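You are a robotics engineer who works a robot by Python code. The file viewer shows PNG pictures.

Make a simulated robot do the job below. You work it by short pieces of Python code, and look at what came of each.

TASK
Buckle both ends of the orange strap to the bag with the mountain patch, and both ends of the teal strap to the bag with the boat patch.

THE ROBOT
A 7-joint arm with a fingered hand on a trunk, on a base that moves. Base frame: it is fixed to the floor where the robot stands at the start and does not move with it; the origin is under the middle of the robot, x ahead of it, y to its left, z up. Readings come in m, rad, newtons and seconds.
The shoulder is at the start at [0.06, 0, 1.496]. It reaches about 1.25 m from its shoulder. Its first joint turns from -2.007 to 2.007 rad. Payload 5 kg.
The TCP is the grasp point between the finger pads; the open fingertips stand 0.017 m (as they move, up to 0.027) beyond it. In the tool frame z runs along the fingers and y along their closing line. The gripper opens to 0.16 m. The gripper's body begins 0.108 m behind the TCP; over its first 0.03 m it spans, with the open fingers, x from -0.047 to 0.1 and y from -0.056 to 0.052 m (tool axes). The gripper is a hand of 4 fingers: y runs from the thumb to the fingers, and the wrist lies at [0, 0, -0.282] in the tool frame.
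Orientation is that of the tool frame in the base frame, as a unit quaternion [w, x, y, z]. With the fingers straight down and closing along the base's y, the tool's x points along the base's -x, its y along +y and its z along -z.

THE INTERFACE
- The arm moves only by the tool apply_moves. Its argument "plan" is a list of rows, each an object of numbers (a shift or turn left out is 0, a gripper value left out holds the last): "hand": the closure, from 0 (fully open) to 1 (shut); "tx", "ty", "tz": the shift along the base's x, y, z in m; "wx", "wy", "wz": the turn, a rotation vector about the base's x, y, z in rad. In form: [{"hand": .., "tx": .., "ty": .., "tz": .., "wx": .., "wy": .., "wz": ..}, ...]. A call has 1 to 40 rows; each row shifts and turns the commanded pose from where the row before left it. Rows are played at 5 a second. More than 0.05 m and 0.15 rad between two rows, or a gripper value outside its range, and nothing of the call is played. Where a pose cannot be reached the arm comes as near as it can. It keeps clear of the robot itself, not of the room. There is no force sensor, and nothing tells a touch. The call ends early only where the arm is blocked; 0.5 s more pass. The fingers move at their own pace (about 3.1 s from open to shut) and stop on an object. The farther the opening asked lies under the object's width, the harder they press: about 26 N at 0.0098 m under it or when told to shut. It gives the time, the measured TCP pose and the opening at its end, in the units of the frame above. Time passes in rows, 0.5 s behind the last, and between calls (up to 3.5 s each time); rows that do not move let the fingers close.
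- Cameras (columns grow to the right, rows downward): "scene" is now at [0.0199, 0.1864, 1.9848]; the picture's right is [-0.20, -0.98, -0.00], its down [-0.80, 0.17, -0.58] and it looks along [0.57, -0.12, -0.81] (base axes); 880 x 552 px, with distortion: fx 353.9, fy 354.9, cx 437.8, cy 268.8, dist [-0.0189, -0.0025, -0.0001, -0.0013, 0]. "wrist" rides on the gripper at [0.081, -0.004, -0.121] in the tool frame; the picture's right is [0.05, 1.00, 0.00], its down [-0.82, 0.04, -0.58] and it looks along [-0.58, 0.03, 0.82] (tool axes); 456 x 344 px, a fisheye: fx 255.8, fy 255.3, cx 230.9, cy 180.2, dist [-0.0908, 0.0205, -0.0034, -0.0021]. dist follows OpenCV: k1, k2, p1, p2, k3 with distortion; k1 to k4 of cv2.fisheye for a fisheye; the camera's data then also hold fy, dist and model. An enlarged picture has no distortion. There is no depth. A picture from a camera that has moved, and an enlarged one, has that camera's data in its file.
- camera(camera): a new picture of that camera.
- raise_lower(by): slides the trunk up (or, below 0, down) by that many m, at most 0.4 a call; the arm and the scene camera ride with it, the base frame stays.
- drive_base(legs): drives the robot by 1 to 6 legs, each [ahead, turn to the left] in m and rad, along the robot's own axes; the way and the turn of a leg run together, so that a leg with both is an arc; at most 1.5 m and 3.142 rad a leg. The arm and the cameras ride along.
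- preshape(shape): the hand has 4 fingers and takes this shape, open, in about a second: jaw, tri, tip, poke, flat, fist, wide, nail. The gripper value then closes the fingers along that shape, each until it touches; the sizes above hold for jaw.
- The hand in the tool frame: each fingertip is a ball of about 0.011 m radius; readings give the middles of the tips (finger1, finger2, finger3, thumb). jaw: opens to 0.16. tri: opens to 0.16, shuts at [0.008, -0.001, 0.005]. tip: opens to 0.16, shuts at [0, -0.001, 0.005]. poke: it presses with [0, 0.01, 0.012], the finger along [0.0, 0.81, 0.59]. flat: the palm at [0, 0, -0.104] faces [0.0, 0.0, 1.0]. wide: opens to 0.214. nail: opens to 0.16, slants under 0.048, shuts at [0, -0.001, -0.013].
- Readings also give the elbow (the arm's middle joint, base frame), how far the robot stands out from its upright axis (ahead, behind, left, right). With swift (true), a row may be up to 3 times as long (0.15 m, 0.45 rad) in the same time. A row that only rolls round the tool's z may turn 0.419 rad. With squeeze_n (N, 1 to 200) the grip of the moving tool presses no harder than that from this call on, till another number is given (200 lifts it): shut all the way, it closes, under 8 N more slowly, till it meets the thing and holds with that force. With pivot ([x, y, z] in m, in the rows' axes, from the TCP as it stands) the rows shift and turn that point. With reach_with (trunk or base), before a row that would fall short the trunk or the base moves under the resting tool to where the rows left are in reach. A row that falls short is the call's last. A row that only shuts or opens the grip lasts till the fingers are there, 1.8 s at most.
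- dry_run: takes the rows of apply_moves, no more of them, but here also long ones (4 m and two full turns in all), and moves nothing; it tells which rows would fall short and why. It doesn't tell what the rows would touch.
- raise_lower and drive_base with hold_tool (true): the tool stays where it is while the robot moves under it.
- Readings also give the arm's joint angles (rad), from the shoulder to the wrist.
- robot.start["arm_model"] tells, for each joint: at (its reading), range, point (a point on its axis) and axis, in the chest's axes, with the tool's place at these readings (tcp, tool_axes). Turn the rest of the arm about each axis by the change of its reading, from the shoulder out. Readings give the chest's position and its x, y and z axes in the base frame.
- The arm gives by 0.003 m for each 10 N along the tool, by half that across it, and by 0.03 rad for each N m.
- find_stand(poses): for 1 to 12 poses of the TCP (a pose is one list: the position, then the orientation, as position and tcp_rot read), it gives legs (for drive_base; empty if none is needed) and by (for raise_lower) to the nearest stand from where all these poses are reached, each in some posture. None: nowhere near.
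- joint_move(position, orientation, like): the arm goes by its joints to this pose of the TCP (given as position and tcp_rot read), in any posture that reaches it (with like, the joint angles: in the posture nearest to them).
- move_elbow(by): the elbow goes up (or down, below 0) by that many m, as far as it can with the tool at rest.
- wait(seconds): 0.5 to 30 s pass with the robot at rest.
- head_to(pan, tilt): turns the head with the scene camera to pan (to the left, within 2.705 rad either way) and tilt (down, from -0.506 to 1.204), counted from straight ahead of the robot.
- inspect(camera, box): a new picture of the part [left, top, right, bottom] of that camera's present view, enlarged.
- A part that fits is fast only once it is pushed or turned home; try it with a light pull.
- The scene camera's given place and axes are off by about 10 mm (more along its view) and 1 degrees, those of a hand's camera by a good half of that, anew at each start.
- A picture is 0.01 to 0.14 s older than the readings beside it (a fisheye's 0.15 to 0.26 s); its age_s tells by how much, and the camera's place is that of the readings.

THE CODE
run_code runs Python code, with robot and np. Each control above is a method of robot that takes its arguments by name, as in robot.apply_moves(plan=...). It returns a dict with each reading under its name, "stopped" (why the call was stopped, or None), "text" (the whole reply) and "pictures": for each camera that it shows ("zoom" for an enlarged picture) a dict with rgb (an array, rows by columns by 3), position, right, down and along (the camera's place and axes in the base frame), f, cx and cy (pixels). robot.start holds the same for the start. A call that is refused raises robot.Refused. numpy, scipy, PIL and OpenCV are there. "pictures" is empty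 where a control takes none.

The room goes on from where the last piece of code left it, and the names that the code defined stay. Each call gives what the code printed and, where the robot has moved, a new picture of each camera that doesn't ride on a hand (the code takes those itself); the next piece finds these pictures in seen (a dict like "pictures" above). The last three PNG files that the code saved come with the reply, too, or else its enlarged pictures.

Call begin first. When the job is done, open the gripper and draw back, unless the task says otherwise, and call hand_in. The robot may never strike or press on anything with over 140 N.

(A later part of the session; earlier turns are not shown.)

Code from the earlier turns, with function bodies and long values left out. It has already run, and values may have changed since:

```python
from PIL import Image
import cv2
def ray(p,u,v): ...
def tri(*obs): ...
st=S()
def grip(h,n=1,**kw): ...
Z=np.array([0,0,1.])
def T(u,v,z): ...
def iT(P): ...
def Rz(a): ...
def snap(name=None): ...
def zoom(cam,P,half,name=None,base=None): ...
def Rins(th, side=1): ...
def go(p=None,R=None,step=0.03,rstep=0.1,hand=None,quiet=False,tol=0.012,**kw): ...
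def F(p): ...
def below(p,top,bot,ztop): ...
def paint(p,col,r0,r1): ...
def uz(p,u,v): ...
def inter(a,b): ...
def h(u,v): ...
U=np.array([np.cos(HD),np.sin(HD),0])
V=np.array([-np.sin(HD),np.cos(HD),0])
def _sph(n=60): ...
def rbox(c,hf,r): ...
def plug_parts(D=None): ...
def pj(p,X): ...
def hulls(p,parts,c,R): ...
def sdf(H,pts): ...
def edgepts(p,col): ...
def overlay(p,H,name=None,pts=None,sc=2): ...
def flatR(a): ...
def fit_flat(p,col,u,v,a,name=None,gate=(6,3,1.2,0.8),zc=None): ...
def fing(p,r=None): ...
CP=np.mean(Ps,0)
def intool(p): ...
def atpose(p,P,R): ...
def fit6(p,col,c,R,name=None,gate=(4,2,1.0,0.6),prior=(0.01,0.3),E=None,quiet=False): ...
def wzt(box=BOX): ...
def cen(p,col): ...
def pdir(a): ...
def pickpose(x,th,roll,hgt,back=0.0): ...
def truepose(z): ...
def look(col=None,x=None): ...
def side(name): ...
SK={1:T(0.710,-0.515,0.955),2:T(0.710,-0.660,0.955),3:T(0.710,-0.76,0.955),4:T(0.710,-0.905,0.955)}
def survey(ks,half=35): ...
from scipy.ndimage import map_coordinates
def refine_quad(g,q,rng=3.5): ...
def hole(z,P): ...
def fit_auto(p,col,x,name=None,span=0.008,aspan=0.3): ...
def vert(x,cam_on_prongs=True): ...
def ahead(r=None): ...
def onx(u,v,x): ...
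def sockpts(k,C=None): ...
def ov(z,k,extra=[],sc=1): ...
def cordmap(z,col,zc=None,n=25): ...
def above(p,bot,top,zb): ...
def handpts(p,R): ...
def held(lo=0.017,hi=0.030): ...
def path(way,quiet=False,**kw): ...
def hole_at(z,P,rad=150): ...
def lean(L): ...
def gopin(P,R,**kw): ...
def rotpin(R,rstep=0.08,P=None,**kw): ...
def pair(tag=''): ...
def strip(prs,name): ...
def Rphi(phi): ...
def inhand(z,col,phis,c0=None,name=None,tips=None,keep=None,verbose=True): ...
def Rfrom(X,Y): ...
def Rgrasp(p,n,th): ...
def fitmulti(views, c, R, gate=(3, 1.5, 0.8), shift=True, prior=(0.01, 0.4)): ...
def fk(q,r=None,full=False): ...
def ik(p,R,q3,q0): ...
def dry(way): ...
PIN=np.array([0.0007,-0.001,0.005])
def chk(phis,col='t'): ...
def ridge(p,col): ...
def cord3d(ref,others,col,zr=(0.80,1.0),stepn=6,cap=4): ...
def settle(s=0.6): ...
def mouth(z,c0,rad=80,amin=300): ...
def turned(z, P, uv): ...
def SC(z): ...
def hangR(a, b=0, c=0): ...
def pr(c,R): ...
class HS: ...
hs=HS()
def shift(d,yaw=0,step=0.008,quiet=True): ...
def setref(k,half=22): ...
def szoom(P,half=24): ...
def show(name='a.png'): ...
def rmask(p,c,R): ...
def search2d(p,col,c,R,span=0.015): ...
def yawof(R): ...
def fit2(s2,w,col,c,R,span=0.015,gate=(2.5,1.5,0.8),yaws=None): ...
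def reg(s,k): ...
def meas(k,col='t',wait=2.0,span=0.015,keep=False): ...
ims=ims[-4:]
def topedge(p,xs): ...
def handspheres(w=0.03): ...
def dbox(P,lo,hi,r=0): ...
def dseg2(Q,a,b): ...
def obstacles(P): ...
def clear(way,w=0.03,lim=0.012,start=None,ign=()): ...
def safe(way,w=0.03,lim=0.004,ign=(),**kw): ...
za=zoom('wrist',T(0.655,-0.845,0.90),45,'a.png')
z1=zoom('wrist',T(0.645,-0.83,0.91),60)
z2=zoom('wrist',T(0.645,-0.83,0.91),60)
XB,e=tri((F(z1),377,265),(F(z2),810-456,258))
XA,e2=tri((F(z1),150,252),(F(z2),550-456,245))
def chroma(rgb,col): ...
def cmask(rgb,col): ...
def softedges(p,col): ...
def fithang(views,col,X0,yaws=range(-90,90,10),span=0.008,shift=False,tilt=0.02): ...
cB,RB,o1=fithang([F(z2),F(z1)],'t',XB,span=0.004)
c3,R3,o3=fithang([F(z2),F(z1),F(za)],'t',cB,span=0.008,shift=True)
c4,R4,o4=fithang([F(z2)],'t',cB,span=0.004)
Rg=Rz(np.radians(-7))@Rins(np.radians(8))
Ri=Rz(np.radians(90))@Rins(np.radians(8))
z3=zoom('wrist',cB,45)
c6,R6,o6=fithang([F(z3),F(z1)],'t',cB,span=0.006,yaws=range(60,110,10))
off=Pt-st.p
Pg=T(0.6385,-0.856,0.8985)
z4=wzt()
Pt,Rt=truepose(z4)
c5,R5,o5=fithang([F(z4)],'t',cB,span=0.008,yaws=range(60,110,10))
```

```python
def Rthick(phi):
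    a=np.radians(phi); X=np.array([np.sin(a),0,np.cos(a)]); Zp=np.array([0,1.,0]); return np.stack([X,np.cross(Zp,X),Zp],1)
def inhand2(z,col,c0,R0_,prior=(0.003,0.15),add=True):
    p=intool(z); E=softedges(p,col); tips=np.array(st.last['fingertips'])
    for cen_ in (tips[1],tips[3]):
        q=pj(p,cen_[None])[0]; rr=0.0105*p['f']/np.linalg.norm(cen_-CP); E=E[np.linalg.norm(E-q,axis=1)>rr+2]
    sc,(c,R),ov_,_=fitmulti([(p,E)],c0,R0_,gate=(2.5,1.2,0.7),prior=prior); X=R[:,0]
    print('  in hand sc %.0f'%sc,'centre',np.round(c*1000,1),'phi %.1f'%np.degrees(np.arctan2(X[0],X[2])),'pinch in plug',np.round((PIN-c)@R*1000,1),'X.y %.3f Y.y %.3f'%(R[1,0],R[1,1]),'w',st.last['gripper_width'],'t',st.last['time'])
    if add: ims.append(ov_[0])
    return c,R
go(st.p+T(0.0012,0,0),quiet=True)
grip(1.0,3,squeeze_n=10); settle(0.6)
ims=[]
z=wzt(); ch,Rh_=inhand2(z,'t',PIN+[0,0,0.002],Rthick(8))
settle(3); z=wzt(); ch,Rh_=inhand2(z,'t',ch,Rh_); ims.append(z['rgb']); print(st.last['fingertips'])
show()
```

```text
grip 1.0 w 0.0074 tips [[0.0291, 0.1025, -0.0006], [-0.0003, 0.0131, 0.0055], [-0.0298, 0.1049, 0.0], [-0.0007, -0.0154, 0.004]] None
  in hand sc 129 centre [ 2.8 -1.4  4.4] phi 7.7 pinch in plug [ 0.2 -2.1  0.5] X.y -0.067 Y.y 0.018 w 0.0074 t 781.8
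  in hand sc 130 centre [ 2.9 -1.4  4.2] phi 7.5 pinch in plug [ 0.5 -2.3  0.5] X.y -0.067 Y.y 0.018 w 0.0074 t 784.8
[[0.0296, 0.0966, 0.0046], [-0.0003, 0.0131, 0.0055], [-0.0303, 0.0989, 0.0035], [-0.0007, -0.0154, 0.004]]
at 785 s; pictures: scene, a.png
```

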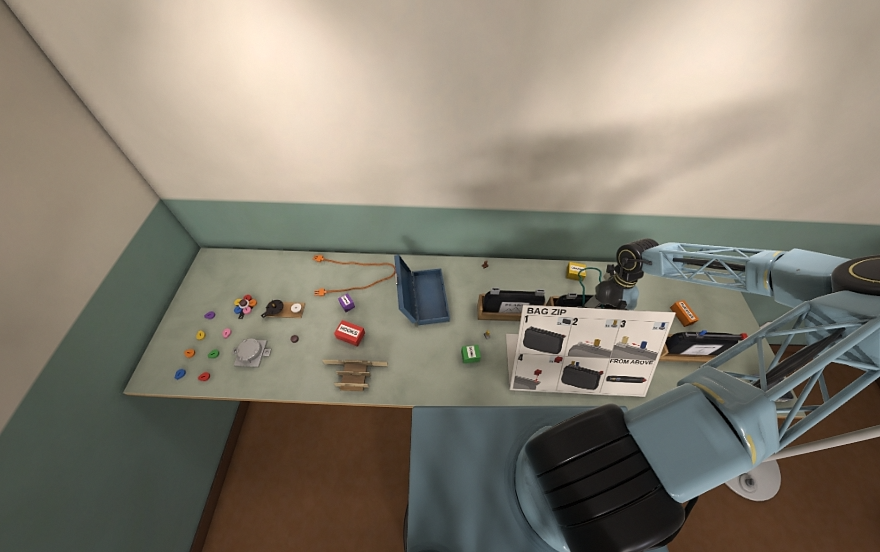

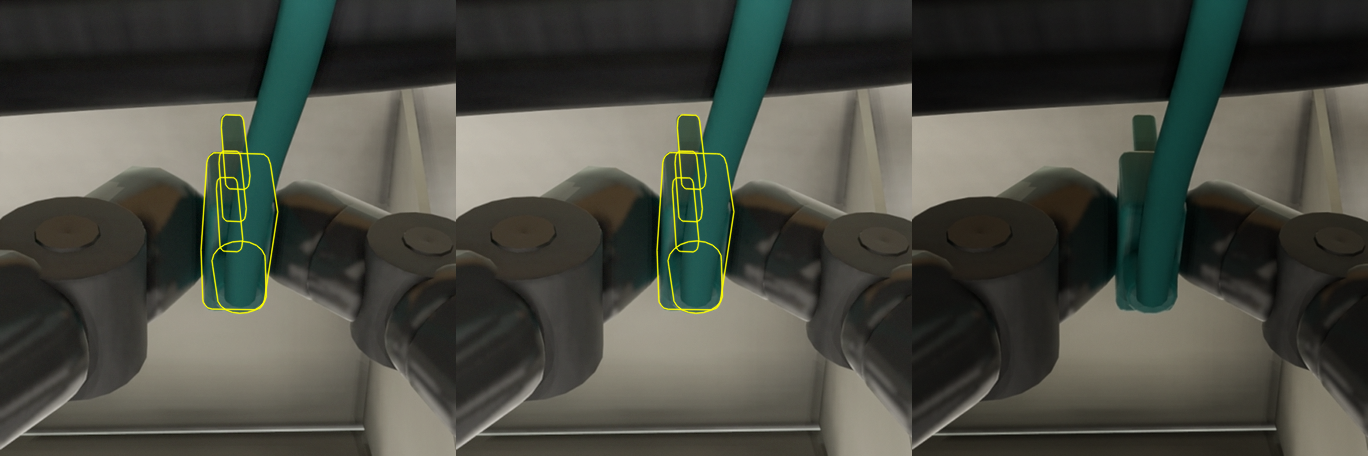

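```python
ims=[]
P1=T(0.655,-0.86,1.0)
safe([(st.p+st.R@PIN+T(0.002,0,0.03),Rg,0.012),(P1,Rg,0.015)],w=0.008); settle(0.5); held(0.004,0.014)
z=wzt(); ch,Rh_=inhand2(z,'t',ch,Rh_)
Rm=Rz(np.radians(40))@Rins(np.radians(8))
safe([(T(0.685,-0.885,1.0),Rm,0.01)],w=0.008); settle(0.5); held(0.004,0.014)
z=wzt(); ch,Rh_=inhand2(z,'t',ch,Rh_)
show(); snap('c.png'); s=szoom(T(0.74,-0.85,0.95),65); Image.fromarray(s['rgb']).save('b.png')
```

```text
clearance mm: {'boat': (11, 'thumbK'), 'S4': (9, 'idle1')}
  in hand sc 115 centre [ 2.5 -1.6  4.8] phi 7.8 pinch in plug [-0.1 -1.8  0.6] X.y -0.053 Y.y -0.014 w 0.0074 t 787.8
  clearance mm: {}
  in hand sc 130 centre [ 2.4 -1.5  5.1] phi 7.5 pinch in plug [-0.3 -1.7  0.5] X.y -0.066 Y.y -0.002 w 0.0074 t 790.2
at 790 s; pictures: scene, a.png, c.png, b.png
```

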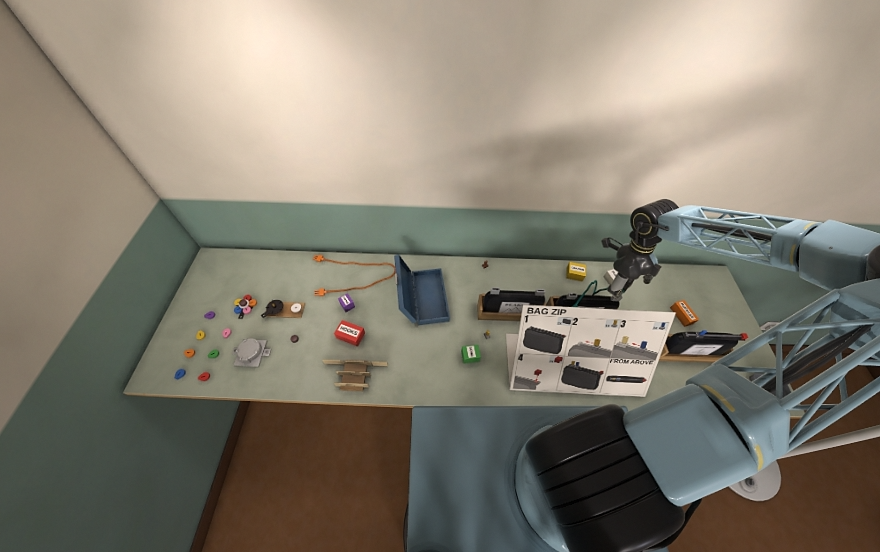

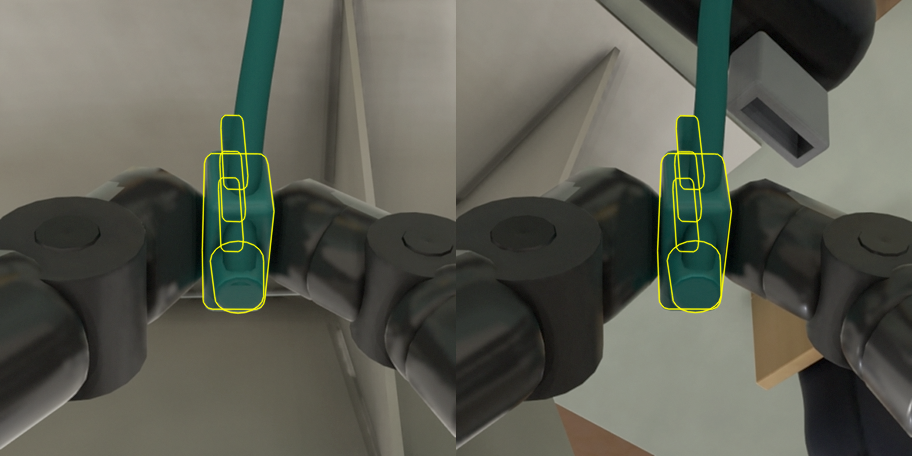

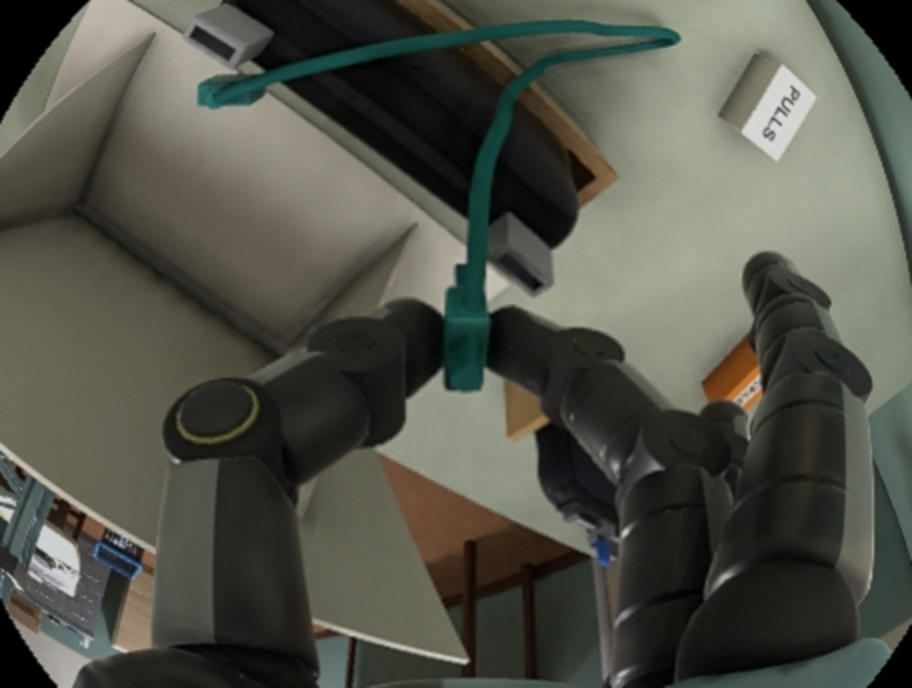

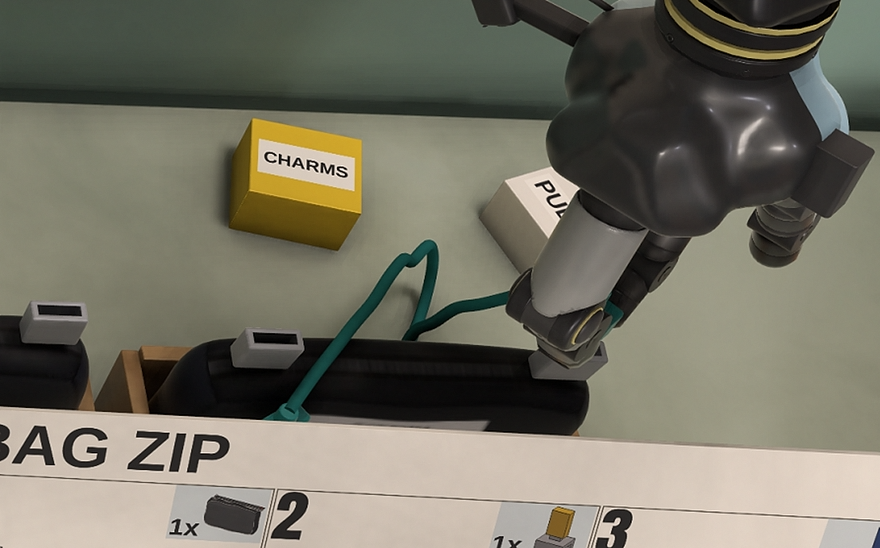

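```python
def handfor(Rplug_world,Rh_): return Rplug_world@Rh_.T
def plugR(lean=0,yaw=0):  # thickness pinch: plug normal toward the wall
    X=-Z*np.cos(lean)+U*np.sin(lean); N=U*np.cos(lean)+Z*np.sin(lean); return Rz(yaw)@np.stack([X,np.cross(N,X),N],1)
ims=[]
Ri=handfor(plugR(0,np.radians(-0.5)),Rh_); print(np.round([iT(Ri[:,i]) for i in range(3)],3))
Pc_=SK[4]+T(0,0,0.0262+0.016)+T(0.002,0.003,0)
safe([(Pc_+Ri@(PIN-ch),Ri,0.01)],w=0.008); settle(0.6); held(0.004,0.014)
z=wzt([170,80,290,200]); ch,Rh_=inhand2(z,'t',ch,Rh_); ims.append(z['rgb'])
show(); snap('c.png'); s=szoom(SK[4]+0.012*Z); Image.fromarray(s['rgb']).save('b.png'); print(st.last['joint angles'])
```

```text
[[ 0.019  0.991 -0.129]
 [ 0.998 -0.011  0.066]
 [ 0.064 -0.13  -0.989]]
  clearance mm: {}
  in hand sc 130 centre [ 2.5 -1.5  5. ] phi 7.1 pinch in plug [-0.2 -1.8  0.5] X.y -0.071 Y.y 0.008 w 0.0074 t 792.8
[1.311, 1.269, 1.002, 1.855, 1.564, -0.96, -2.59]
at 793 s; pictures: scene, a.png, c.png, b.png
```

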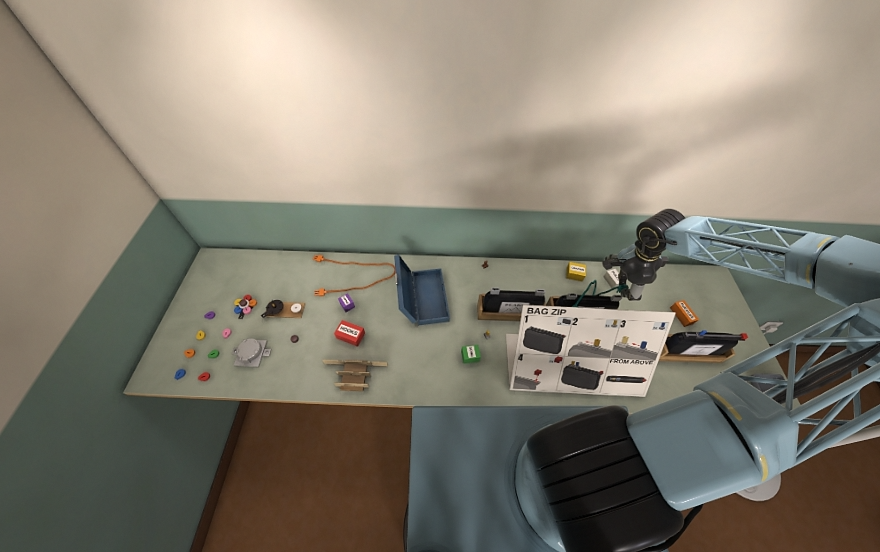

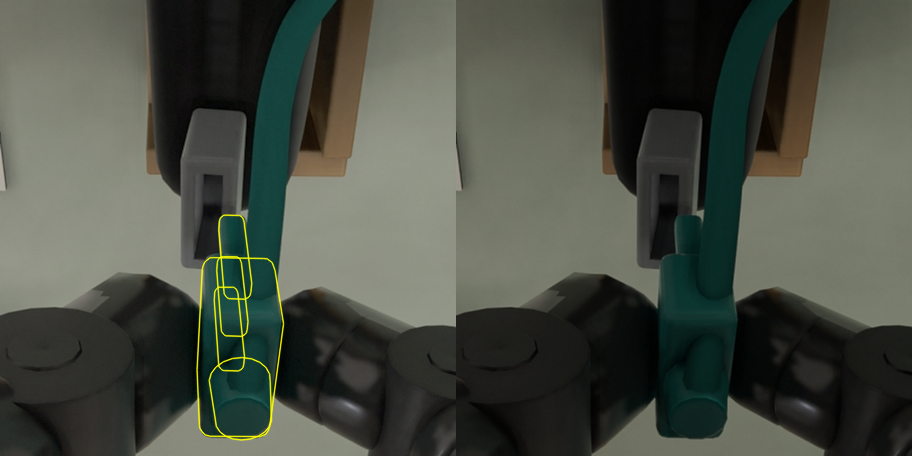

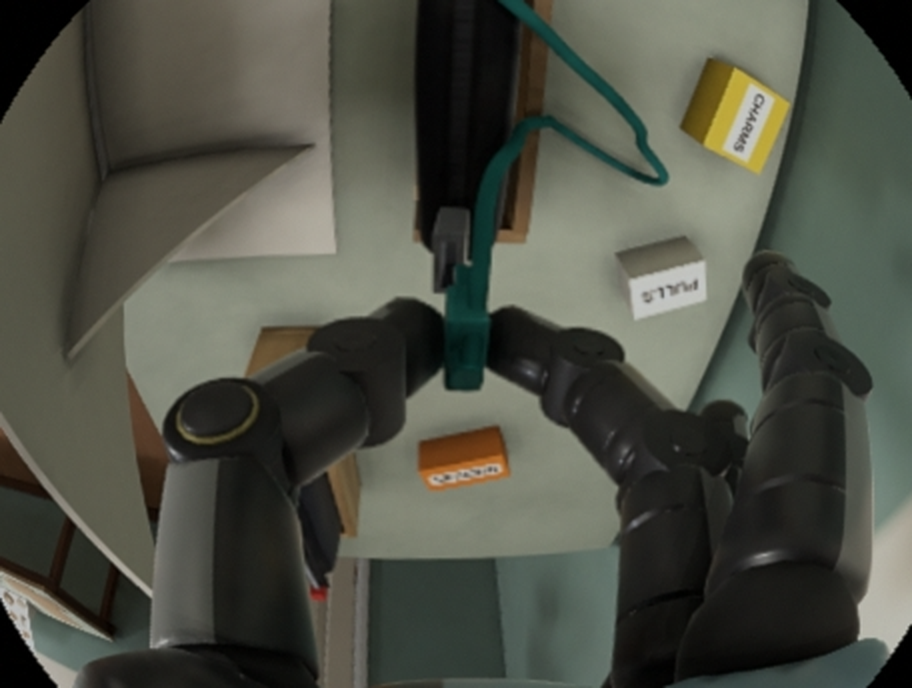

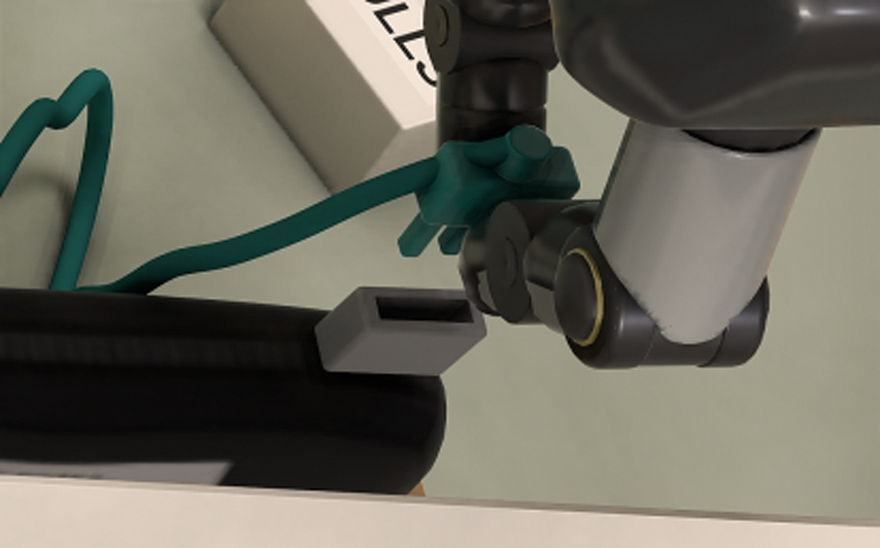

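```python
def sockR(lean,yaw=0):  # columns: u, v, up ; lean>0 = top toward the wall
    return Rz(yaw)@np.stack([U*np.cos(lean)-Z*np.sin(lean),V,Z*np.cos(lean)+U*np.sin(lean)],1)
SD=dict(a=13.1,b=5.6,H=20.0,ma=10.25,mb=2.8)
def sockpolys(p,C,R,D=None):
    D=D or SD
    box=rbox([0,0,-D['H']/2],[D['b'],D['a'],D['H']/2],1.5)/1000
    hull=cv2.convexHull(pj(p,C+box@R.T).astype(np.float32))[:,0].astype(float)
    m=np.array([[-1,-1,0],[-1,1,0],[1,1,0],[1,-1,0]])*[D['mb'],D['ma'],0]/1000
    return hull,pj(p,C+m@R.T)
def polysamples(poly,n):
    e=np.roll(poly,-1,0)-poly; L=np.linalg.norm(e,axis=1); cum=np.r_[0,np.cumsum(L)]; t=(np.arange(n)+0.5)/n*cum[-1]; i=np.searchsorted(cum,t)-1
    d=e[i]/L[i,None]; return poly[i]+d*(t-cum[i])[:,None],np.stack([d[:,1],-d[:,0]],1)
def gradimg(p,sig=1.2):
    a=np.sqrt(p['rgb'].astype(np.float32)); a=cv2.GaussianBlur(a,(0,0),sig)
    ok=(cv2.dilate((cmask(p['rgb'],'t')|cmask(p['rgb'],'o')&(p['rgb'][...,0]>2.2*p['rgb'][...,2].astype(int))).astype(np.uint8),np.ones((7,7),np.uint8))==0).astype(np.float32)
    g=a.mean(2); return cv2.Sobel(g,cv2.CV_32F,1,0)/8*ok,cv2.Sobel(g,cv2.CV_32F,0,1)/8*ok
def edgescore(G,P,N,off=np.zeros((1,2))):
    Q=P[None]+off[:,None]; gx=map_coordinates(G[0],[Q[...,1],Q[...,0]],order=1); gy=map_coordinates(G[1],[Q[...,1],Q[...,0]],order=1)
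    return np.sqrt(np.abs(gx*N[:,0]+gy*N[:,1])+1e-4).mean(1)
def socksamples(p,C,R,D=None):
    hull,m=sockpolys(p,C,R,D); P1,N1=polysamples(hull,120); P2,N2=polysamples(m,80); return np.r_[P1,P2],np.r_[N1,N2]
def regsock(p,C,R,span=0.008,D=None,G=None):
    G=G or gradimg(p); P,N=socksamples(p,C,R,D); px=p['f']/np.linalg.norm(C-p['position'])*span
    g=np.arange(-px,px+1,1.5); off=np.array([(a,b) for a in g for b in g]); o=off[edgescore(G,P,N,off).argmax()]
    g=np.arange(-2,2.01,0.25); off=o+np.array([(a,b) for a in g for b in g]); sc=edgescore(G,P,N,off); o=off[sc.argmax()]
    q=dict(p); q['cx']=p['cx']+o[0]; q['cy']=p['cy']+o[1]; return q,o/px*span*1000,sc.max()
from scipy.optimize import minimize
vs=[F(za),hs.ref,F(z)]; Gs=[gradimg(v) for v in vs]
vs=[regsock(v,SK[4],sockR(-0.07,-0.015),G=G)[0] for v,G in zip(vs,Gs)]
def cost(x):
    D=dict(a=x[0],b=x[1],H=x[2],ma=x[3],mb=x[4]); R=sockR(x[5]/100,x[6]/100); t=0
    for i,(v,G) in enumerate(zip(vs,Gs)):
        P,N=socksamples(v,SK[4],R,D); t-=edgescore(G,P,N,x[None,7+2*i:9+2*i])[0]
    return t
best=None
for H0 in (17,20,23):
    r=minimize(cost,np.r_[13.1,5.6,H0,10.25,2.8,-7,-1.5,np.zeros(6)],method='Powell',options=dict(xtol=0.02,ftol=1e-4,maxfev=2500)); print(np.round(r.x,2),r.fun)
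    if best is None or r.fun<best.fun: best=r
x=best.x; SD=dict(a=x[0],b=x[1],H=x[2],ma=x[3],mb=x[4]); SL={4:(x[5]/100,x[6]/100)}
out=[]
for v in vs:
    q,o,sc=regsock(v,SK[4],sockR(*SL[4])); out.append(overlay(v,list(sockpolys(q,SK[4],sockR(*SL[4]))),sc=1))
Image.fromarray(np.hstack([out[0],out[1][46:502,212:668],out[2]])).save('a.png')
```

```text
[ 13.35   5.98  22.71  10.13   2.64 -11.24   0.45  -0.23  -0.33  -0.91  -0.95  -3.4    7.09] -2.5224525511812255
[ 13.35   5.99  22.69  10.13   2.64 -11.29   0.41  -0.22  -0.33  -0.9   -0.95  -3.42   7.09] -2.5223252071541165
[ 13.34   5.92  22.86  10.16   2.65 -11.61   0.38  -0.09  -0.25  -0.7   -0.81  -2.96  -1.99] -2.4003797254470483
at 793 s; pictures: a.png
```

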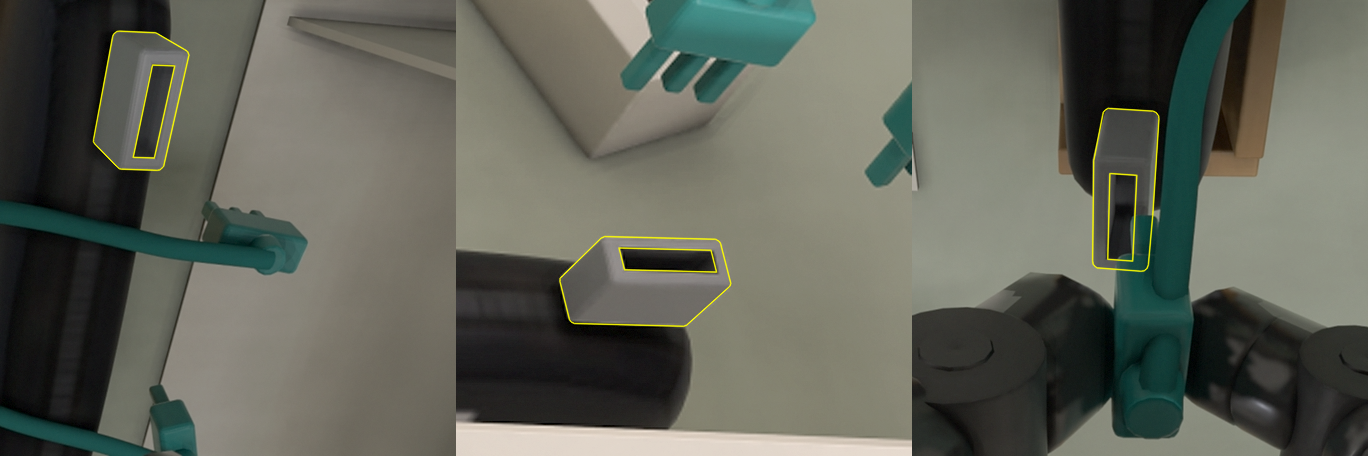

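```python
def rel(k,col='t',wait=0.6,box=[170,80,290,200],show_=True,span=0.008):
    global ch,Rh_
    if wait: settle(wait)
    z=wzt(box); s=szoom(SK[k]+0.012*Z); Rs=sockR(*SL[k])
    ch,Rh_=inhand2(z,col,ch,Rh_,add=False)
    Pt,Rt=truepose(z); zq,o1,s1=regsock(F(z),SK[k],Rs,span=span); sq,o2,s2=regsock(s,SK[k],Rs,span=span)
    c0=Pt+Rt@ch; R0_=Rt@Rh_
    o,d=ray(zq,*pj(F(z),c0[None])[0]); c0=o+d*np.linalg.norm(c0-o)       # where the registered wrist view puts it
    tw=(c0+0.0262*R0_[:,0]-SK[k])@Rs*1000
    tips=np.array(st.last['fingertips'])
    Ew=softedges(z,col); Es=softedges(s,col)
    sc,(c,R),ov_,_=fitmulti([(zq,Ew),(sq,Es)],c0,R0_,gate=(3,1.5,0.8),shift=False,prior=(0.005,0.02))
    t=(c+0.0262*R[:,0]-SK[k])@Rs*1000; X=R[:,0]@Rs; Y=R[:,1]@Rs
    print('tip-mouth (socket axes) both',np.round(t,1),'wrist only',np.round(tw,1),'sc %.0f'%sc,'tilt u %.3f v %.3f yaw %.3f'%(X[0],X[1],np.arctan(-Y[0]/Y[1])),'reg',np.round(o1,1),np.round(o2,1),round(s1,2),round(s2,2))
    if show_:
        a=overlay(z,list(sockpolys(zq,SK[k],Rs))+hulls(zq,plug_parts(),c,R),sc=1); b=overlay(s,list(sockpolys(sq,SK[k],Rs))+hulls(sq,plug_parts(),c,R),sc=1)
        x,y=pj(sq,SK[k][None])[0].astype(int); crop=lambda im: cv2.resize(im[max(0,y-170):y+90,max(0,x-130):x+166],(456,400),interpolation=cv2.INTER_CUBIC)
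        g=lambda im: np.clip(255*(im/255.)**0.7,0,255).astype(np.uint8)
        ims.append(np.vstack([crop(b),a[:400]]) if show_==2 else np.vstack([crop(g(s['rgb'])),g(z['rgb'])[:400]]))
    hs.z,hs.s=z,s
    return t/1000,Rs
def turnplug(Rw,**kw):   # turn the hand about the prong tips so that the plug takes the orientation Rw
    tipT=ch+0.0262*Rh_[:,0]; tip=st.p+st.R@tipT; R=Rw@Rh_.T; return tip-R@tipT,R
ims=[]
p_,R_=turnplug(plugR(0.10,0.004)); safe([(p_+R_@PIN,R_,0.01)],w=0.008)
t,Rs=rel(4,show_=2)
go(st.p+Rs@(np.array([0,0,0.006])-t),step=0.004,quiet=True)
t,Rs=rel(4,show_=2); show()
```

```text
clearance mm: {}
  in hand sc 136 centre [ 2.6 -1.5  4.7] phi 6.7 pinch in plug [ 0.  -2.   0.5] X.y -0.066 Y.y 0.004 w 0.0074 t 794.3
tip-mouth (socket axes) both [ 3.9  3.6 19.3] wrist only [ 3.9  2.7 17.5] sc 261 tilt u -0.017 v -0.019 yaw -0.007 reg [-3.5  1.1] [0.  0.2] 0.64 0.95
  in hand sc 132 centre [ 3.8 -1.5  3. ] phi 6.5 pinch in plug [ 1.6 -3.3  0.7] X.y -0.065 Y.y 0.013 w 0.0074 t 796.1
tip-mouth (socket axes) both [-1.6 -0.4  6.3] wrist only [-1.5 -0.7  5.5] sc 251 tilt u -0.021 v -0.006 yaw -0.016 reg [-3.4  0.4] [-0.1  0.3] 0.4 0.69
at 796 s; pictures: scene, a.png
```

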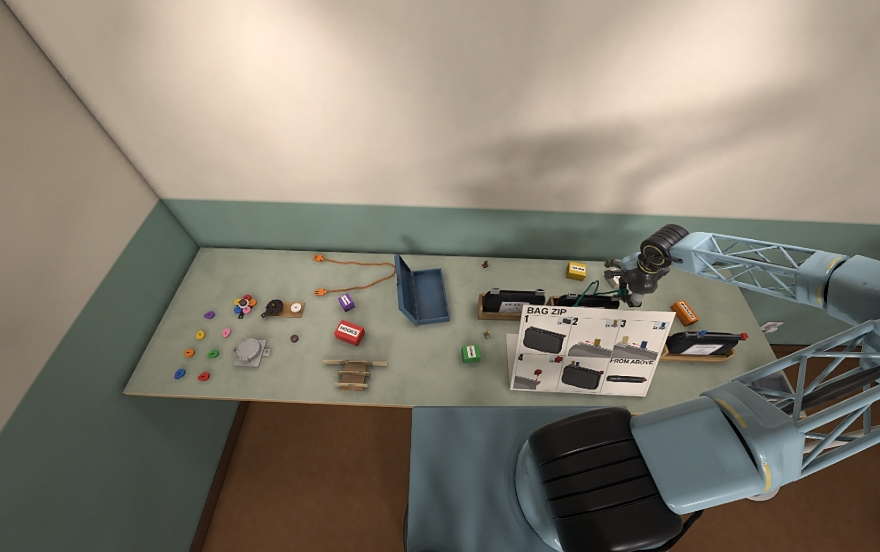

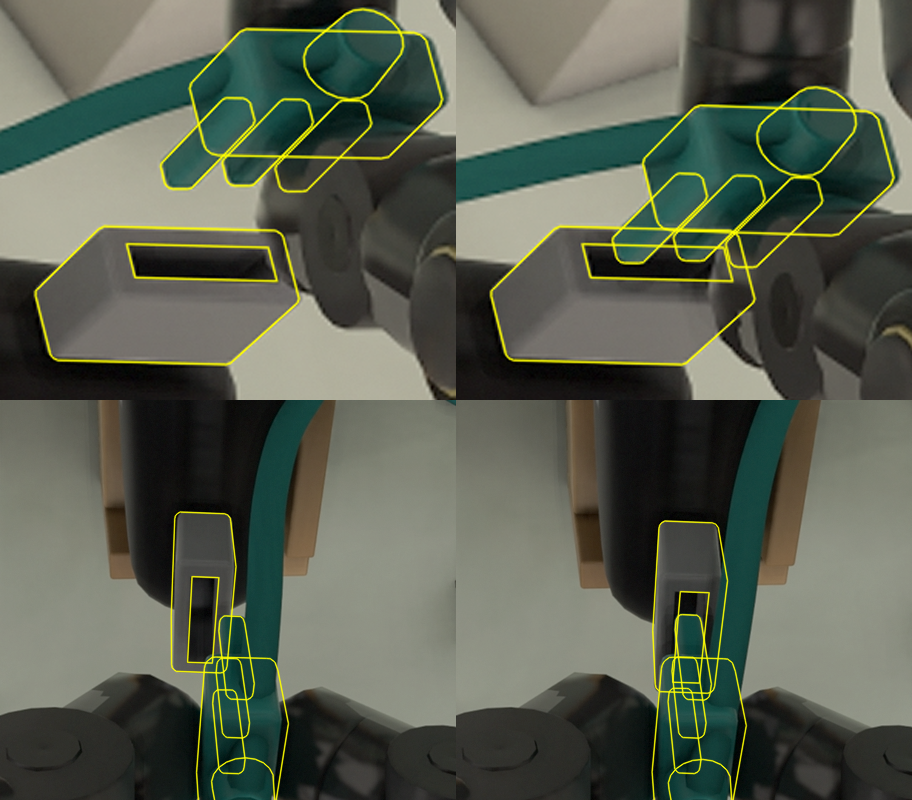

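```python
ims=[]
go(st.p+Rs@(np.array([0,0.0003,0.004])-t),step=0.002,quiet=True)
t,Rs=rel(4,show_=2)
if abs(t[0])>0.0007 or abs(t[1]-0.0003)>0.0009:
    go(st.p+Rs@((np.array([0,0.0003,0.0035])-t)*0.8),step=0.002,quiet=True); t,Rs=rel(4,show_=2)
go(st.p+Rs@((np.array([0,0.0003,0])-t)*[0.6,0.6,1]+[0,0,-0.0015]),step=0.001,quiet=True)
t,Rs=rel(4,span=0.006); show(); print(st.last['fingertips'])
```

```text
in hand sc 144 centre [ 3.8 -1.5  3. ] phi 6.5 pinch in plug [ 1.6 -3.3  0.7] X.y -0.064 Y.y 0.014 w 0.0074 t 797.5
tip-mouth (socket axes) both [1.1 0.4 3.9] wrist only [ 1.2 -0.6  2.2] sc 230 tilt u -0.018 v -0.004 yaw -0.007 reg [-3.1  1.2] [-0.1  0.3] 0.41 0.65
  in hand sc 133 centre [ 4.1 -1.5  2.7] phi 6.3 pinch in plug [ 1.9 -3.6  0.6] X.y -0.062 Y.y 0.017 w 0.0074 t 798.7
tip-mouth (socket axes) both [0.4 0.5 3.3] wrist only [0.3 0.7 3.2] sc 230 tilt u -0.009 v -0.017 yaw -0.014 reg [-2.7  0.1] [-0.1  0.2] 0.41 0.61
  in hand sc 130 centre [ 4.3 -1.5  2.4] phi 5.3 pinch in plug [ 2.2 -3.8  0.7] X.y -0.070 Y.y 0.016 w 0.007 t 800.7
tip-mouth (socket axes) both [-0.3 -0.4 -1.7] wrist only [-0.4 -0.5 -1.6] sc 230 tilt u -0.013 v -0.019 yaw -0.014 reg [-1.8  1.1] [-0.3 -0.7] 0.36 0.47
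[[0.0293, 0.0939, 0.0034], [-0.0003, 0.0131, 0.0055], [-0.0298, 0.0953, 0.0044], [-0.0007, -0.0154, 0.004]]
at 801 s; pictures: scene, a.png
```

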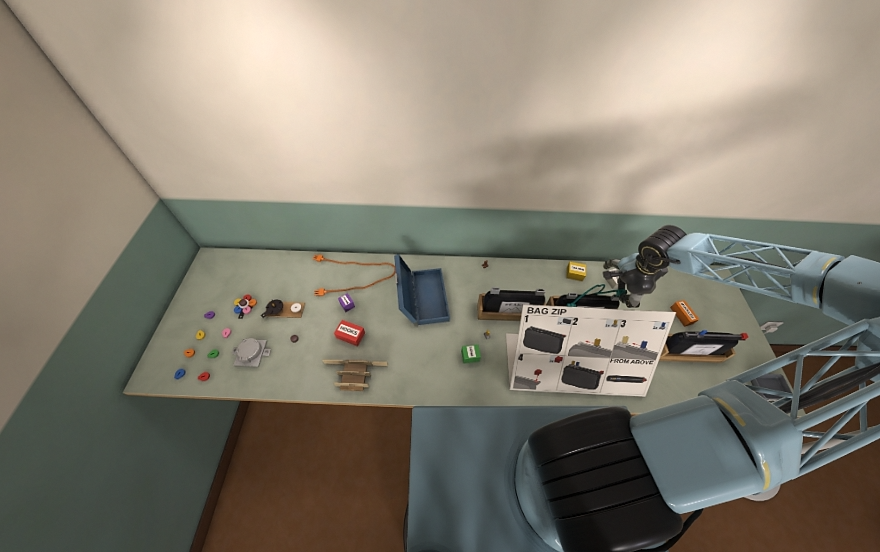

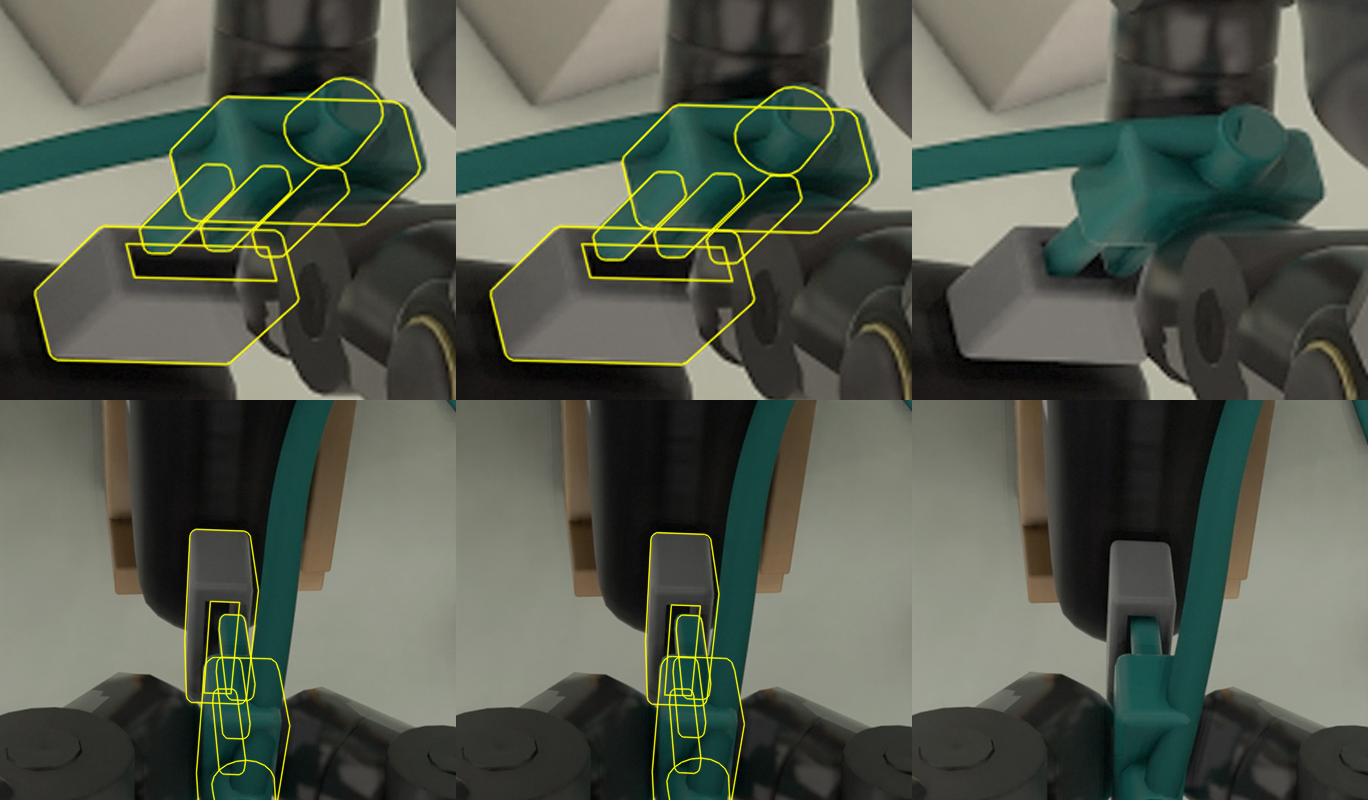

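```python
ims=[]
grip(1.0,2,squeeze_n=22); settle(0.5)
e0=np.array(st.last['position'])-st.p
for i in range(3):
    go(st.p-0.004*Rs[:,2],step=0.002,quiet=True); t,_=rel(4,span=0.005,wait=0.5)
    e=(np.array(st.last['position'])-st.p-e0)@Rs*1000; print('   give mm',np.round(e,1),st.last['fingertips'][1],st.last['fingertips'][3])
    if e[2]>3.5 or not 0.004<st.last['gripper_width']<0.012: break
show()
```

```text
grip 1.0 w 0.0071 tips [[0.0295, 0.0958, 0.0043], [-0.0003, 0.0131, 0.0055], [-0.0298, 0.0953, 0.0044], [-0.0007, -0.0154, 0.004]] None
  in hand sc 120 centre [ 4.  -1.5  2.2] phi 7.8 pinch in plug [ 2.3 -3.7  0.6] X.y -0.061 Y.y -0.007 w 0.0071 t 803.6
tip-mouth (socket axes) both [-0.7  0.7 -3.3] wrist only [-0.5  0.8 -4.7] sc 147 tilt u -0.011 v 0.000 yaw -0.004 reg [-1.5  1.4] [-0.7 -1.1] 0.34 0.44
   give mm [-0.1 -0.3  1.7] [-0.0003, 0.0131, 0.0055] [-0.0003, -0.0164, 0.0024]
  in hand sc 115 centre [ 4.  -1.5  2.2] phi 7.4 pinch in plug [ 2.4 -3.6  0.5] X.y -0.053 Y.y -0.015 w 0.0071 t 804.8
tip-mouth (socket axes) both [-0.9  2.5 -3.1] wrist only [-0.5  0.2 -9. ] sc 147 tilt u 0.024 v 0.000 yaw -0.013 reg [-2.5  1.2] [-0.7 -0.4] 0.3 0.41
   give mm [-0.8  1.8  1.8] [-0.0003, 0.0131, 0.0055] [-0.0003, -0.0164, 0.0024]
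  in hand sc 121 centre [ 3.8 -1.5  2.1] phi 8.6 pinch in plug [ 2.4 -3.5  0.5] X.y -0.048 Y.y -0.018 w 0.0072 t 805.8
tip-mouth (socket axes) both [-0.   2.9 -7. ] wrist only [ -0.1   0.9 -10.4] sc 123 tilt u 0.023 v 0.034 yaw 0.001 reg [-1.3  1.6] [-0.7 -1.6] 0.33 0.4
   give mm [0.7 0.8 1.6] [-0.0003, 0.0131, 0.0055] [-0.0003, -0.0164, 0.0024]
at 806 s; pictures: scene, a.png
```

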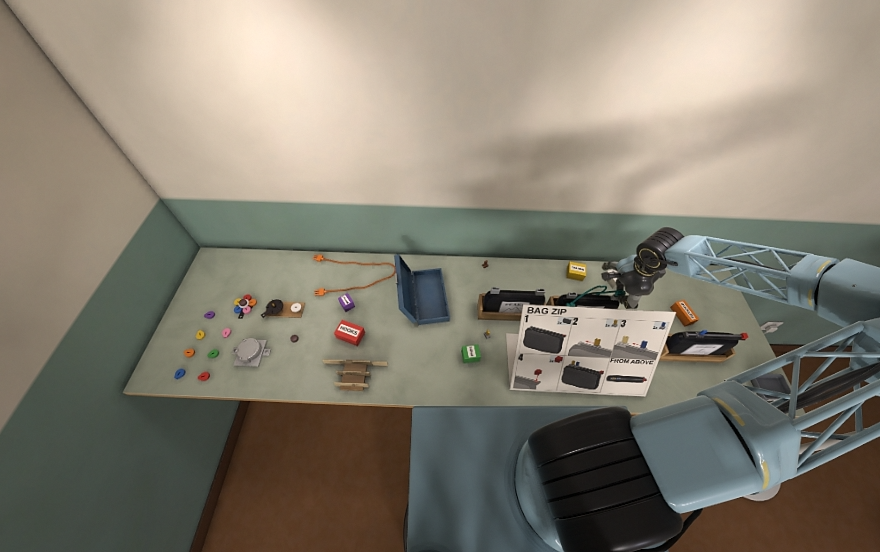

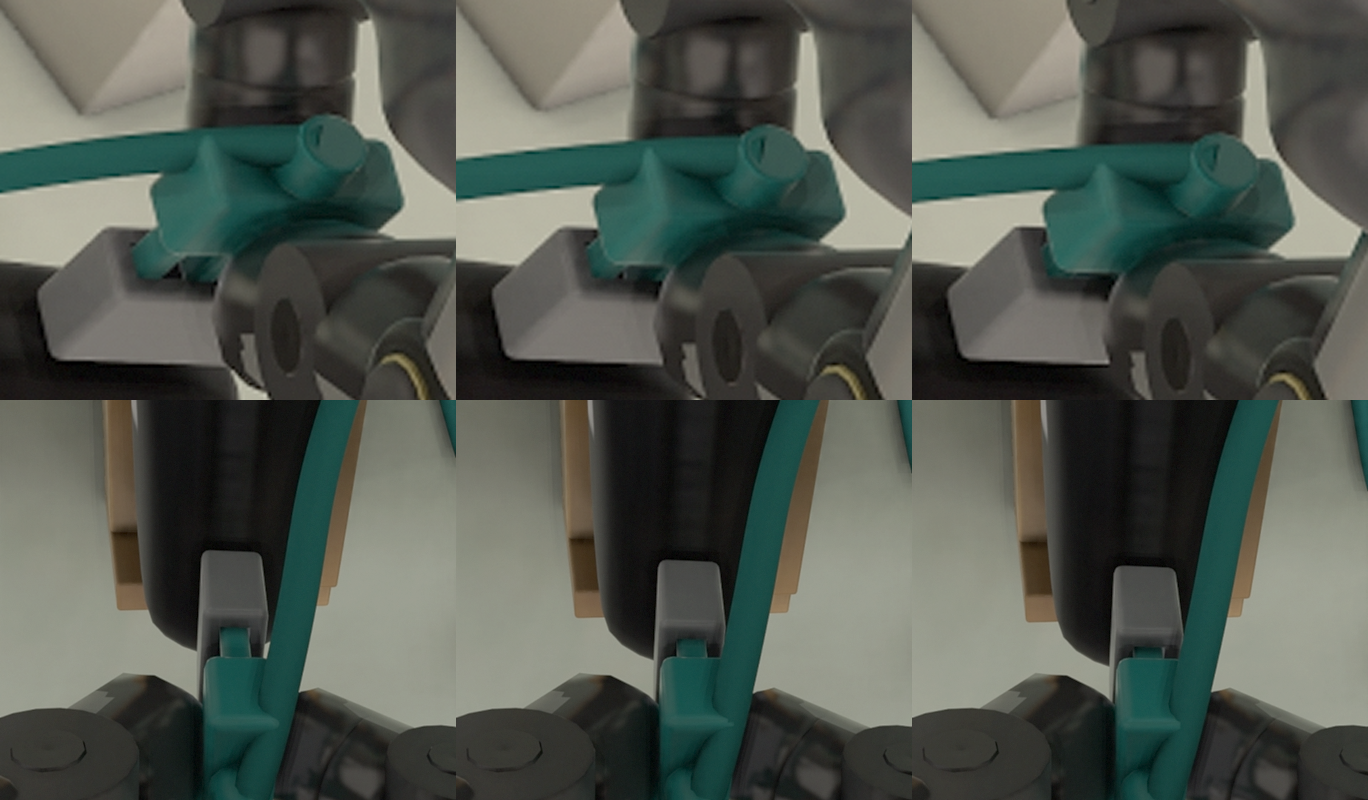

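```python
ims=[]
for i in range(4):
    go(st.p-0.003*Rs[:,2],step=0.002,quiet=True); t,_=rel(4,span=0.004,wait=0.5)
    e=(np.array(st.last['position'])-st.p-e0)@Rs*1000; print('   give mm',np.round(e,1),st.last['fingertips'][1],st.last['fingertips'][3])
    if e[2]>5.0 or not 0.004<st.last['gripper_width']<0.012: break
show()
```

```text
in hand sc 118 centre [ 3.7 -1.4  2. ] phi 9.5 pinch in plug [ 2.4 -3.4  0.5] X.y -0.054 Y.y -0.014 w 0.0074 t 806.9
tip-mouth (socket axes) both [-0.   2.7 -7.7] wrist only [ -0.2   1.  -11.3] sc 100 tilt u 0.021 v 0.041 yaw -0.008 reg [-0.8  0.5] [-0.7 -1.1] 0.34 0.4
   give mm [-0.3  1.2  5.7] [-0.0003, 0.0131, 0.0055] [-0.0003, -0.0152, 0.0028]
at 807 s; pictures: scene, a.png
```

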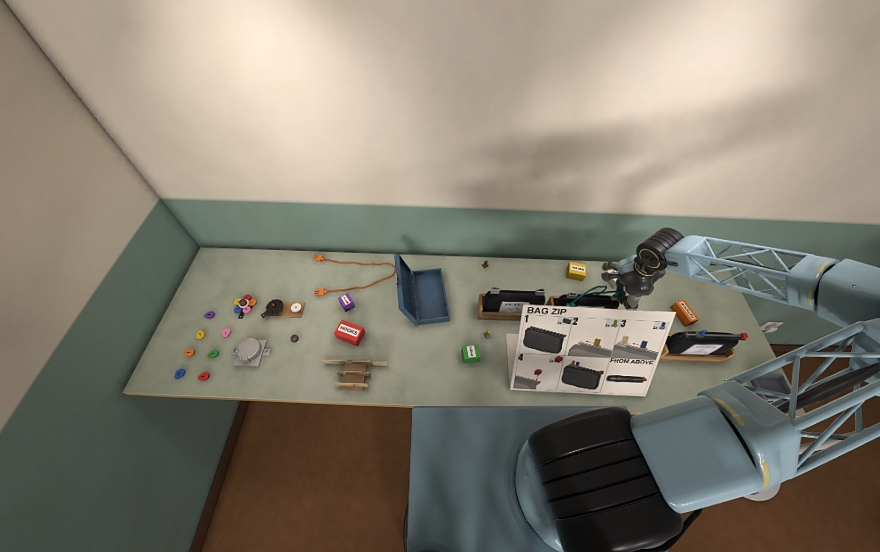

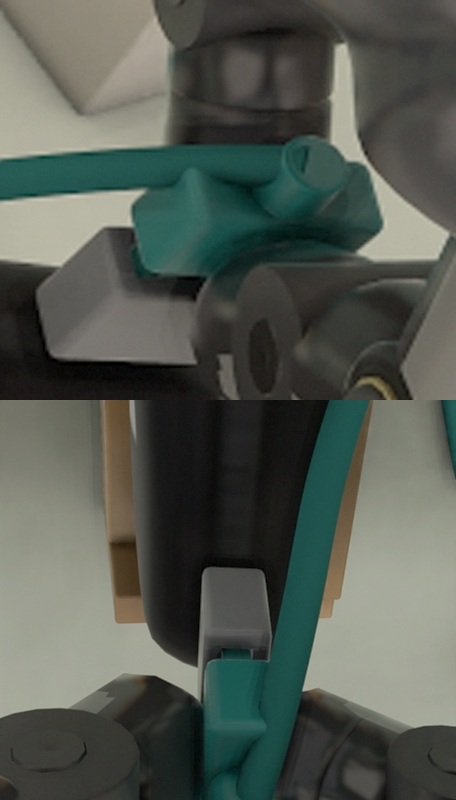

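```python
ims=[]
for i in range(3):
    go(st.p-0.002*Rs[:,2],step=0.002,quiet=True,squeeze_n=200); t,_=rel(4,span=0.004,wait=0.5)
    e=(np.array(st.last['position'])-st.p-e0)@Rs*1000; print('   give mm',np.round(e,1),st.last['fingertips'][1],st.last['fingertips'][3])
    if e[2]>9.5 or not 0.004<st.last['gripper_width']<0.012: break
show()
```

```text
in hand sc 117 centre [ 3.7 -1.2  1.6] phi 9.2 pinch in plug [ 2.9 -3.5  0.3] X.y -0.053 Y.y -0.015 w 0.0081 t 808.0
tip-mouth (socket axes) both [ 1.4  2.7 -7.3] wrist only [  0.1   0.8 -12.6] sc 106 tilt u 0.066 v 0.035 yaw -0.016 reg [-0.6  0.3] [-1.  -1.6] 0.33 0.39
   give mm [1.6 1.5 5.9] [-0.0003, 0.0131, 0.0055] [-0.0003, -0.0152, 0.0028]
  in hand sc 118 centre [ 3.7 -1.2  1.3] phi 9.0 pinch in plug [ 3.2 -3.5  0.3] X.y -0.042 Y.y -0.022 w 0.0082 t 808.9
tip-mouth (socket axes) both [ 1.2  3.  -7.6] wrist only [  0.3   0.4 -13.6] sc 110 tilt u 0.070 v 0.030 yaw -0.019 reg [-1.4  1. ] [-1. -2.] 0.31 0.38
   give mm [-0.   0.8  6. ] [-0.0007, 0.0133, 0.0047] [-0.0003, -0.0152, 0.0028]
  in hand sc 116 centre [ 3.8 -1.2  1.4] phi 8.6 pinch in plug [ 3.1 -3.6  0.2] X.y -0.026 Y.y -0.025 w 0.0082 t 809.9
tip-mouth (socket axes) both [  0.8   2.8 -12.5] wrist only [  0.5   0.6 -16.2] sc 104 tilt u 0.045 v 0.030 yaw -0.028 reg [-1.2  1.5] [-0.9 -1.3] 0.3 0.34
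   give mm [0.9 1.7 6. ] [-0.0007, 0.0133, 0.0047] [-0.0003, -0.0152, 0.0028]
at 810 s; pictures: scene, a.png
```

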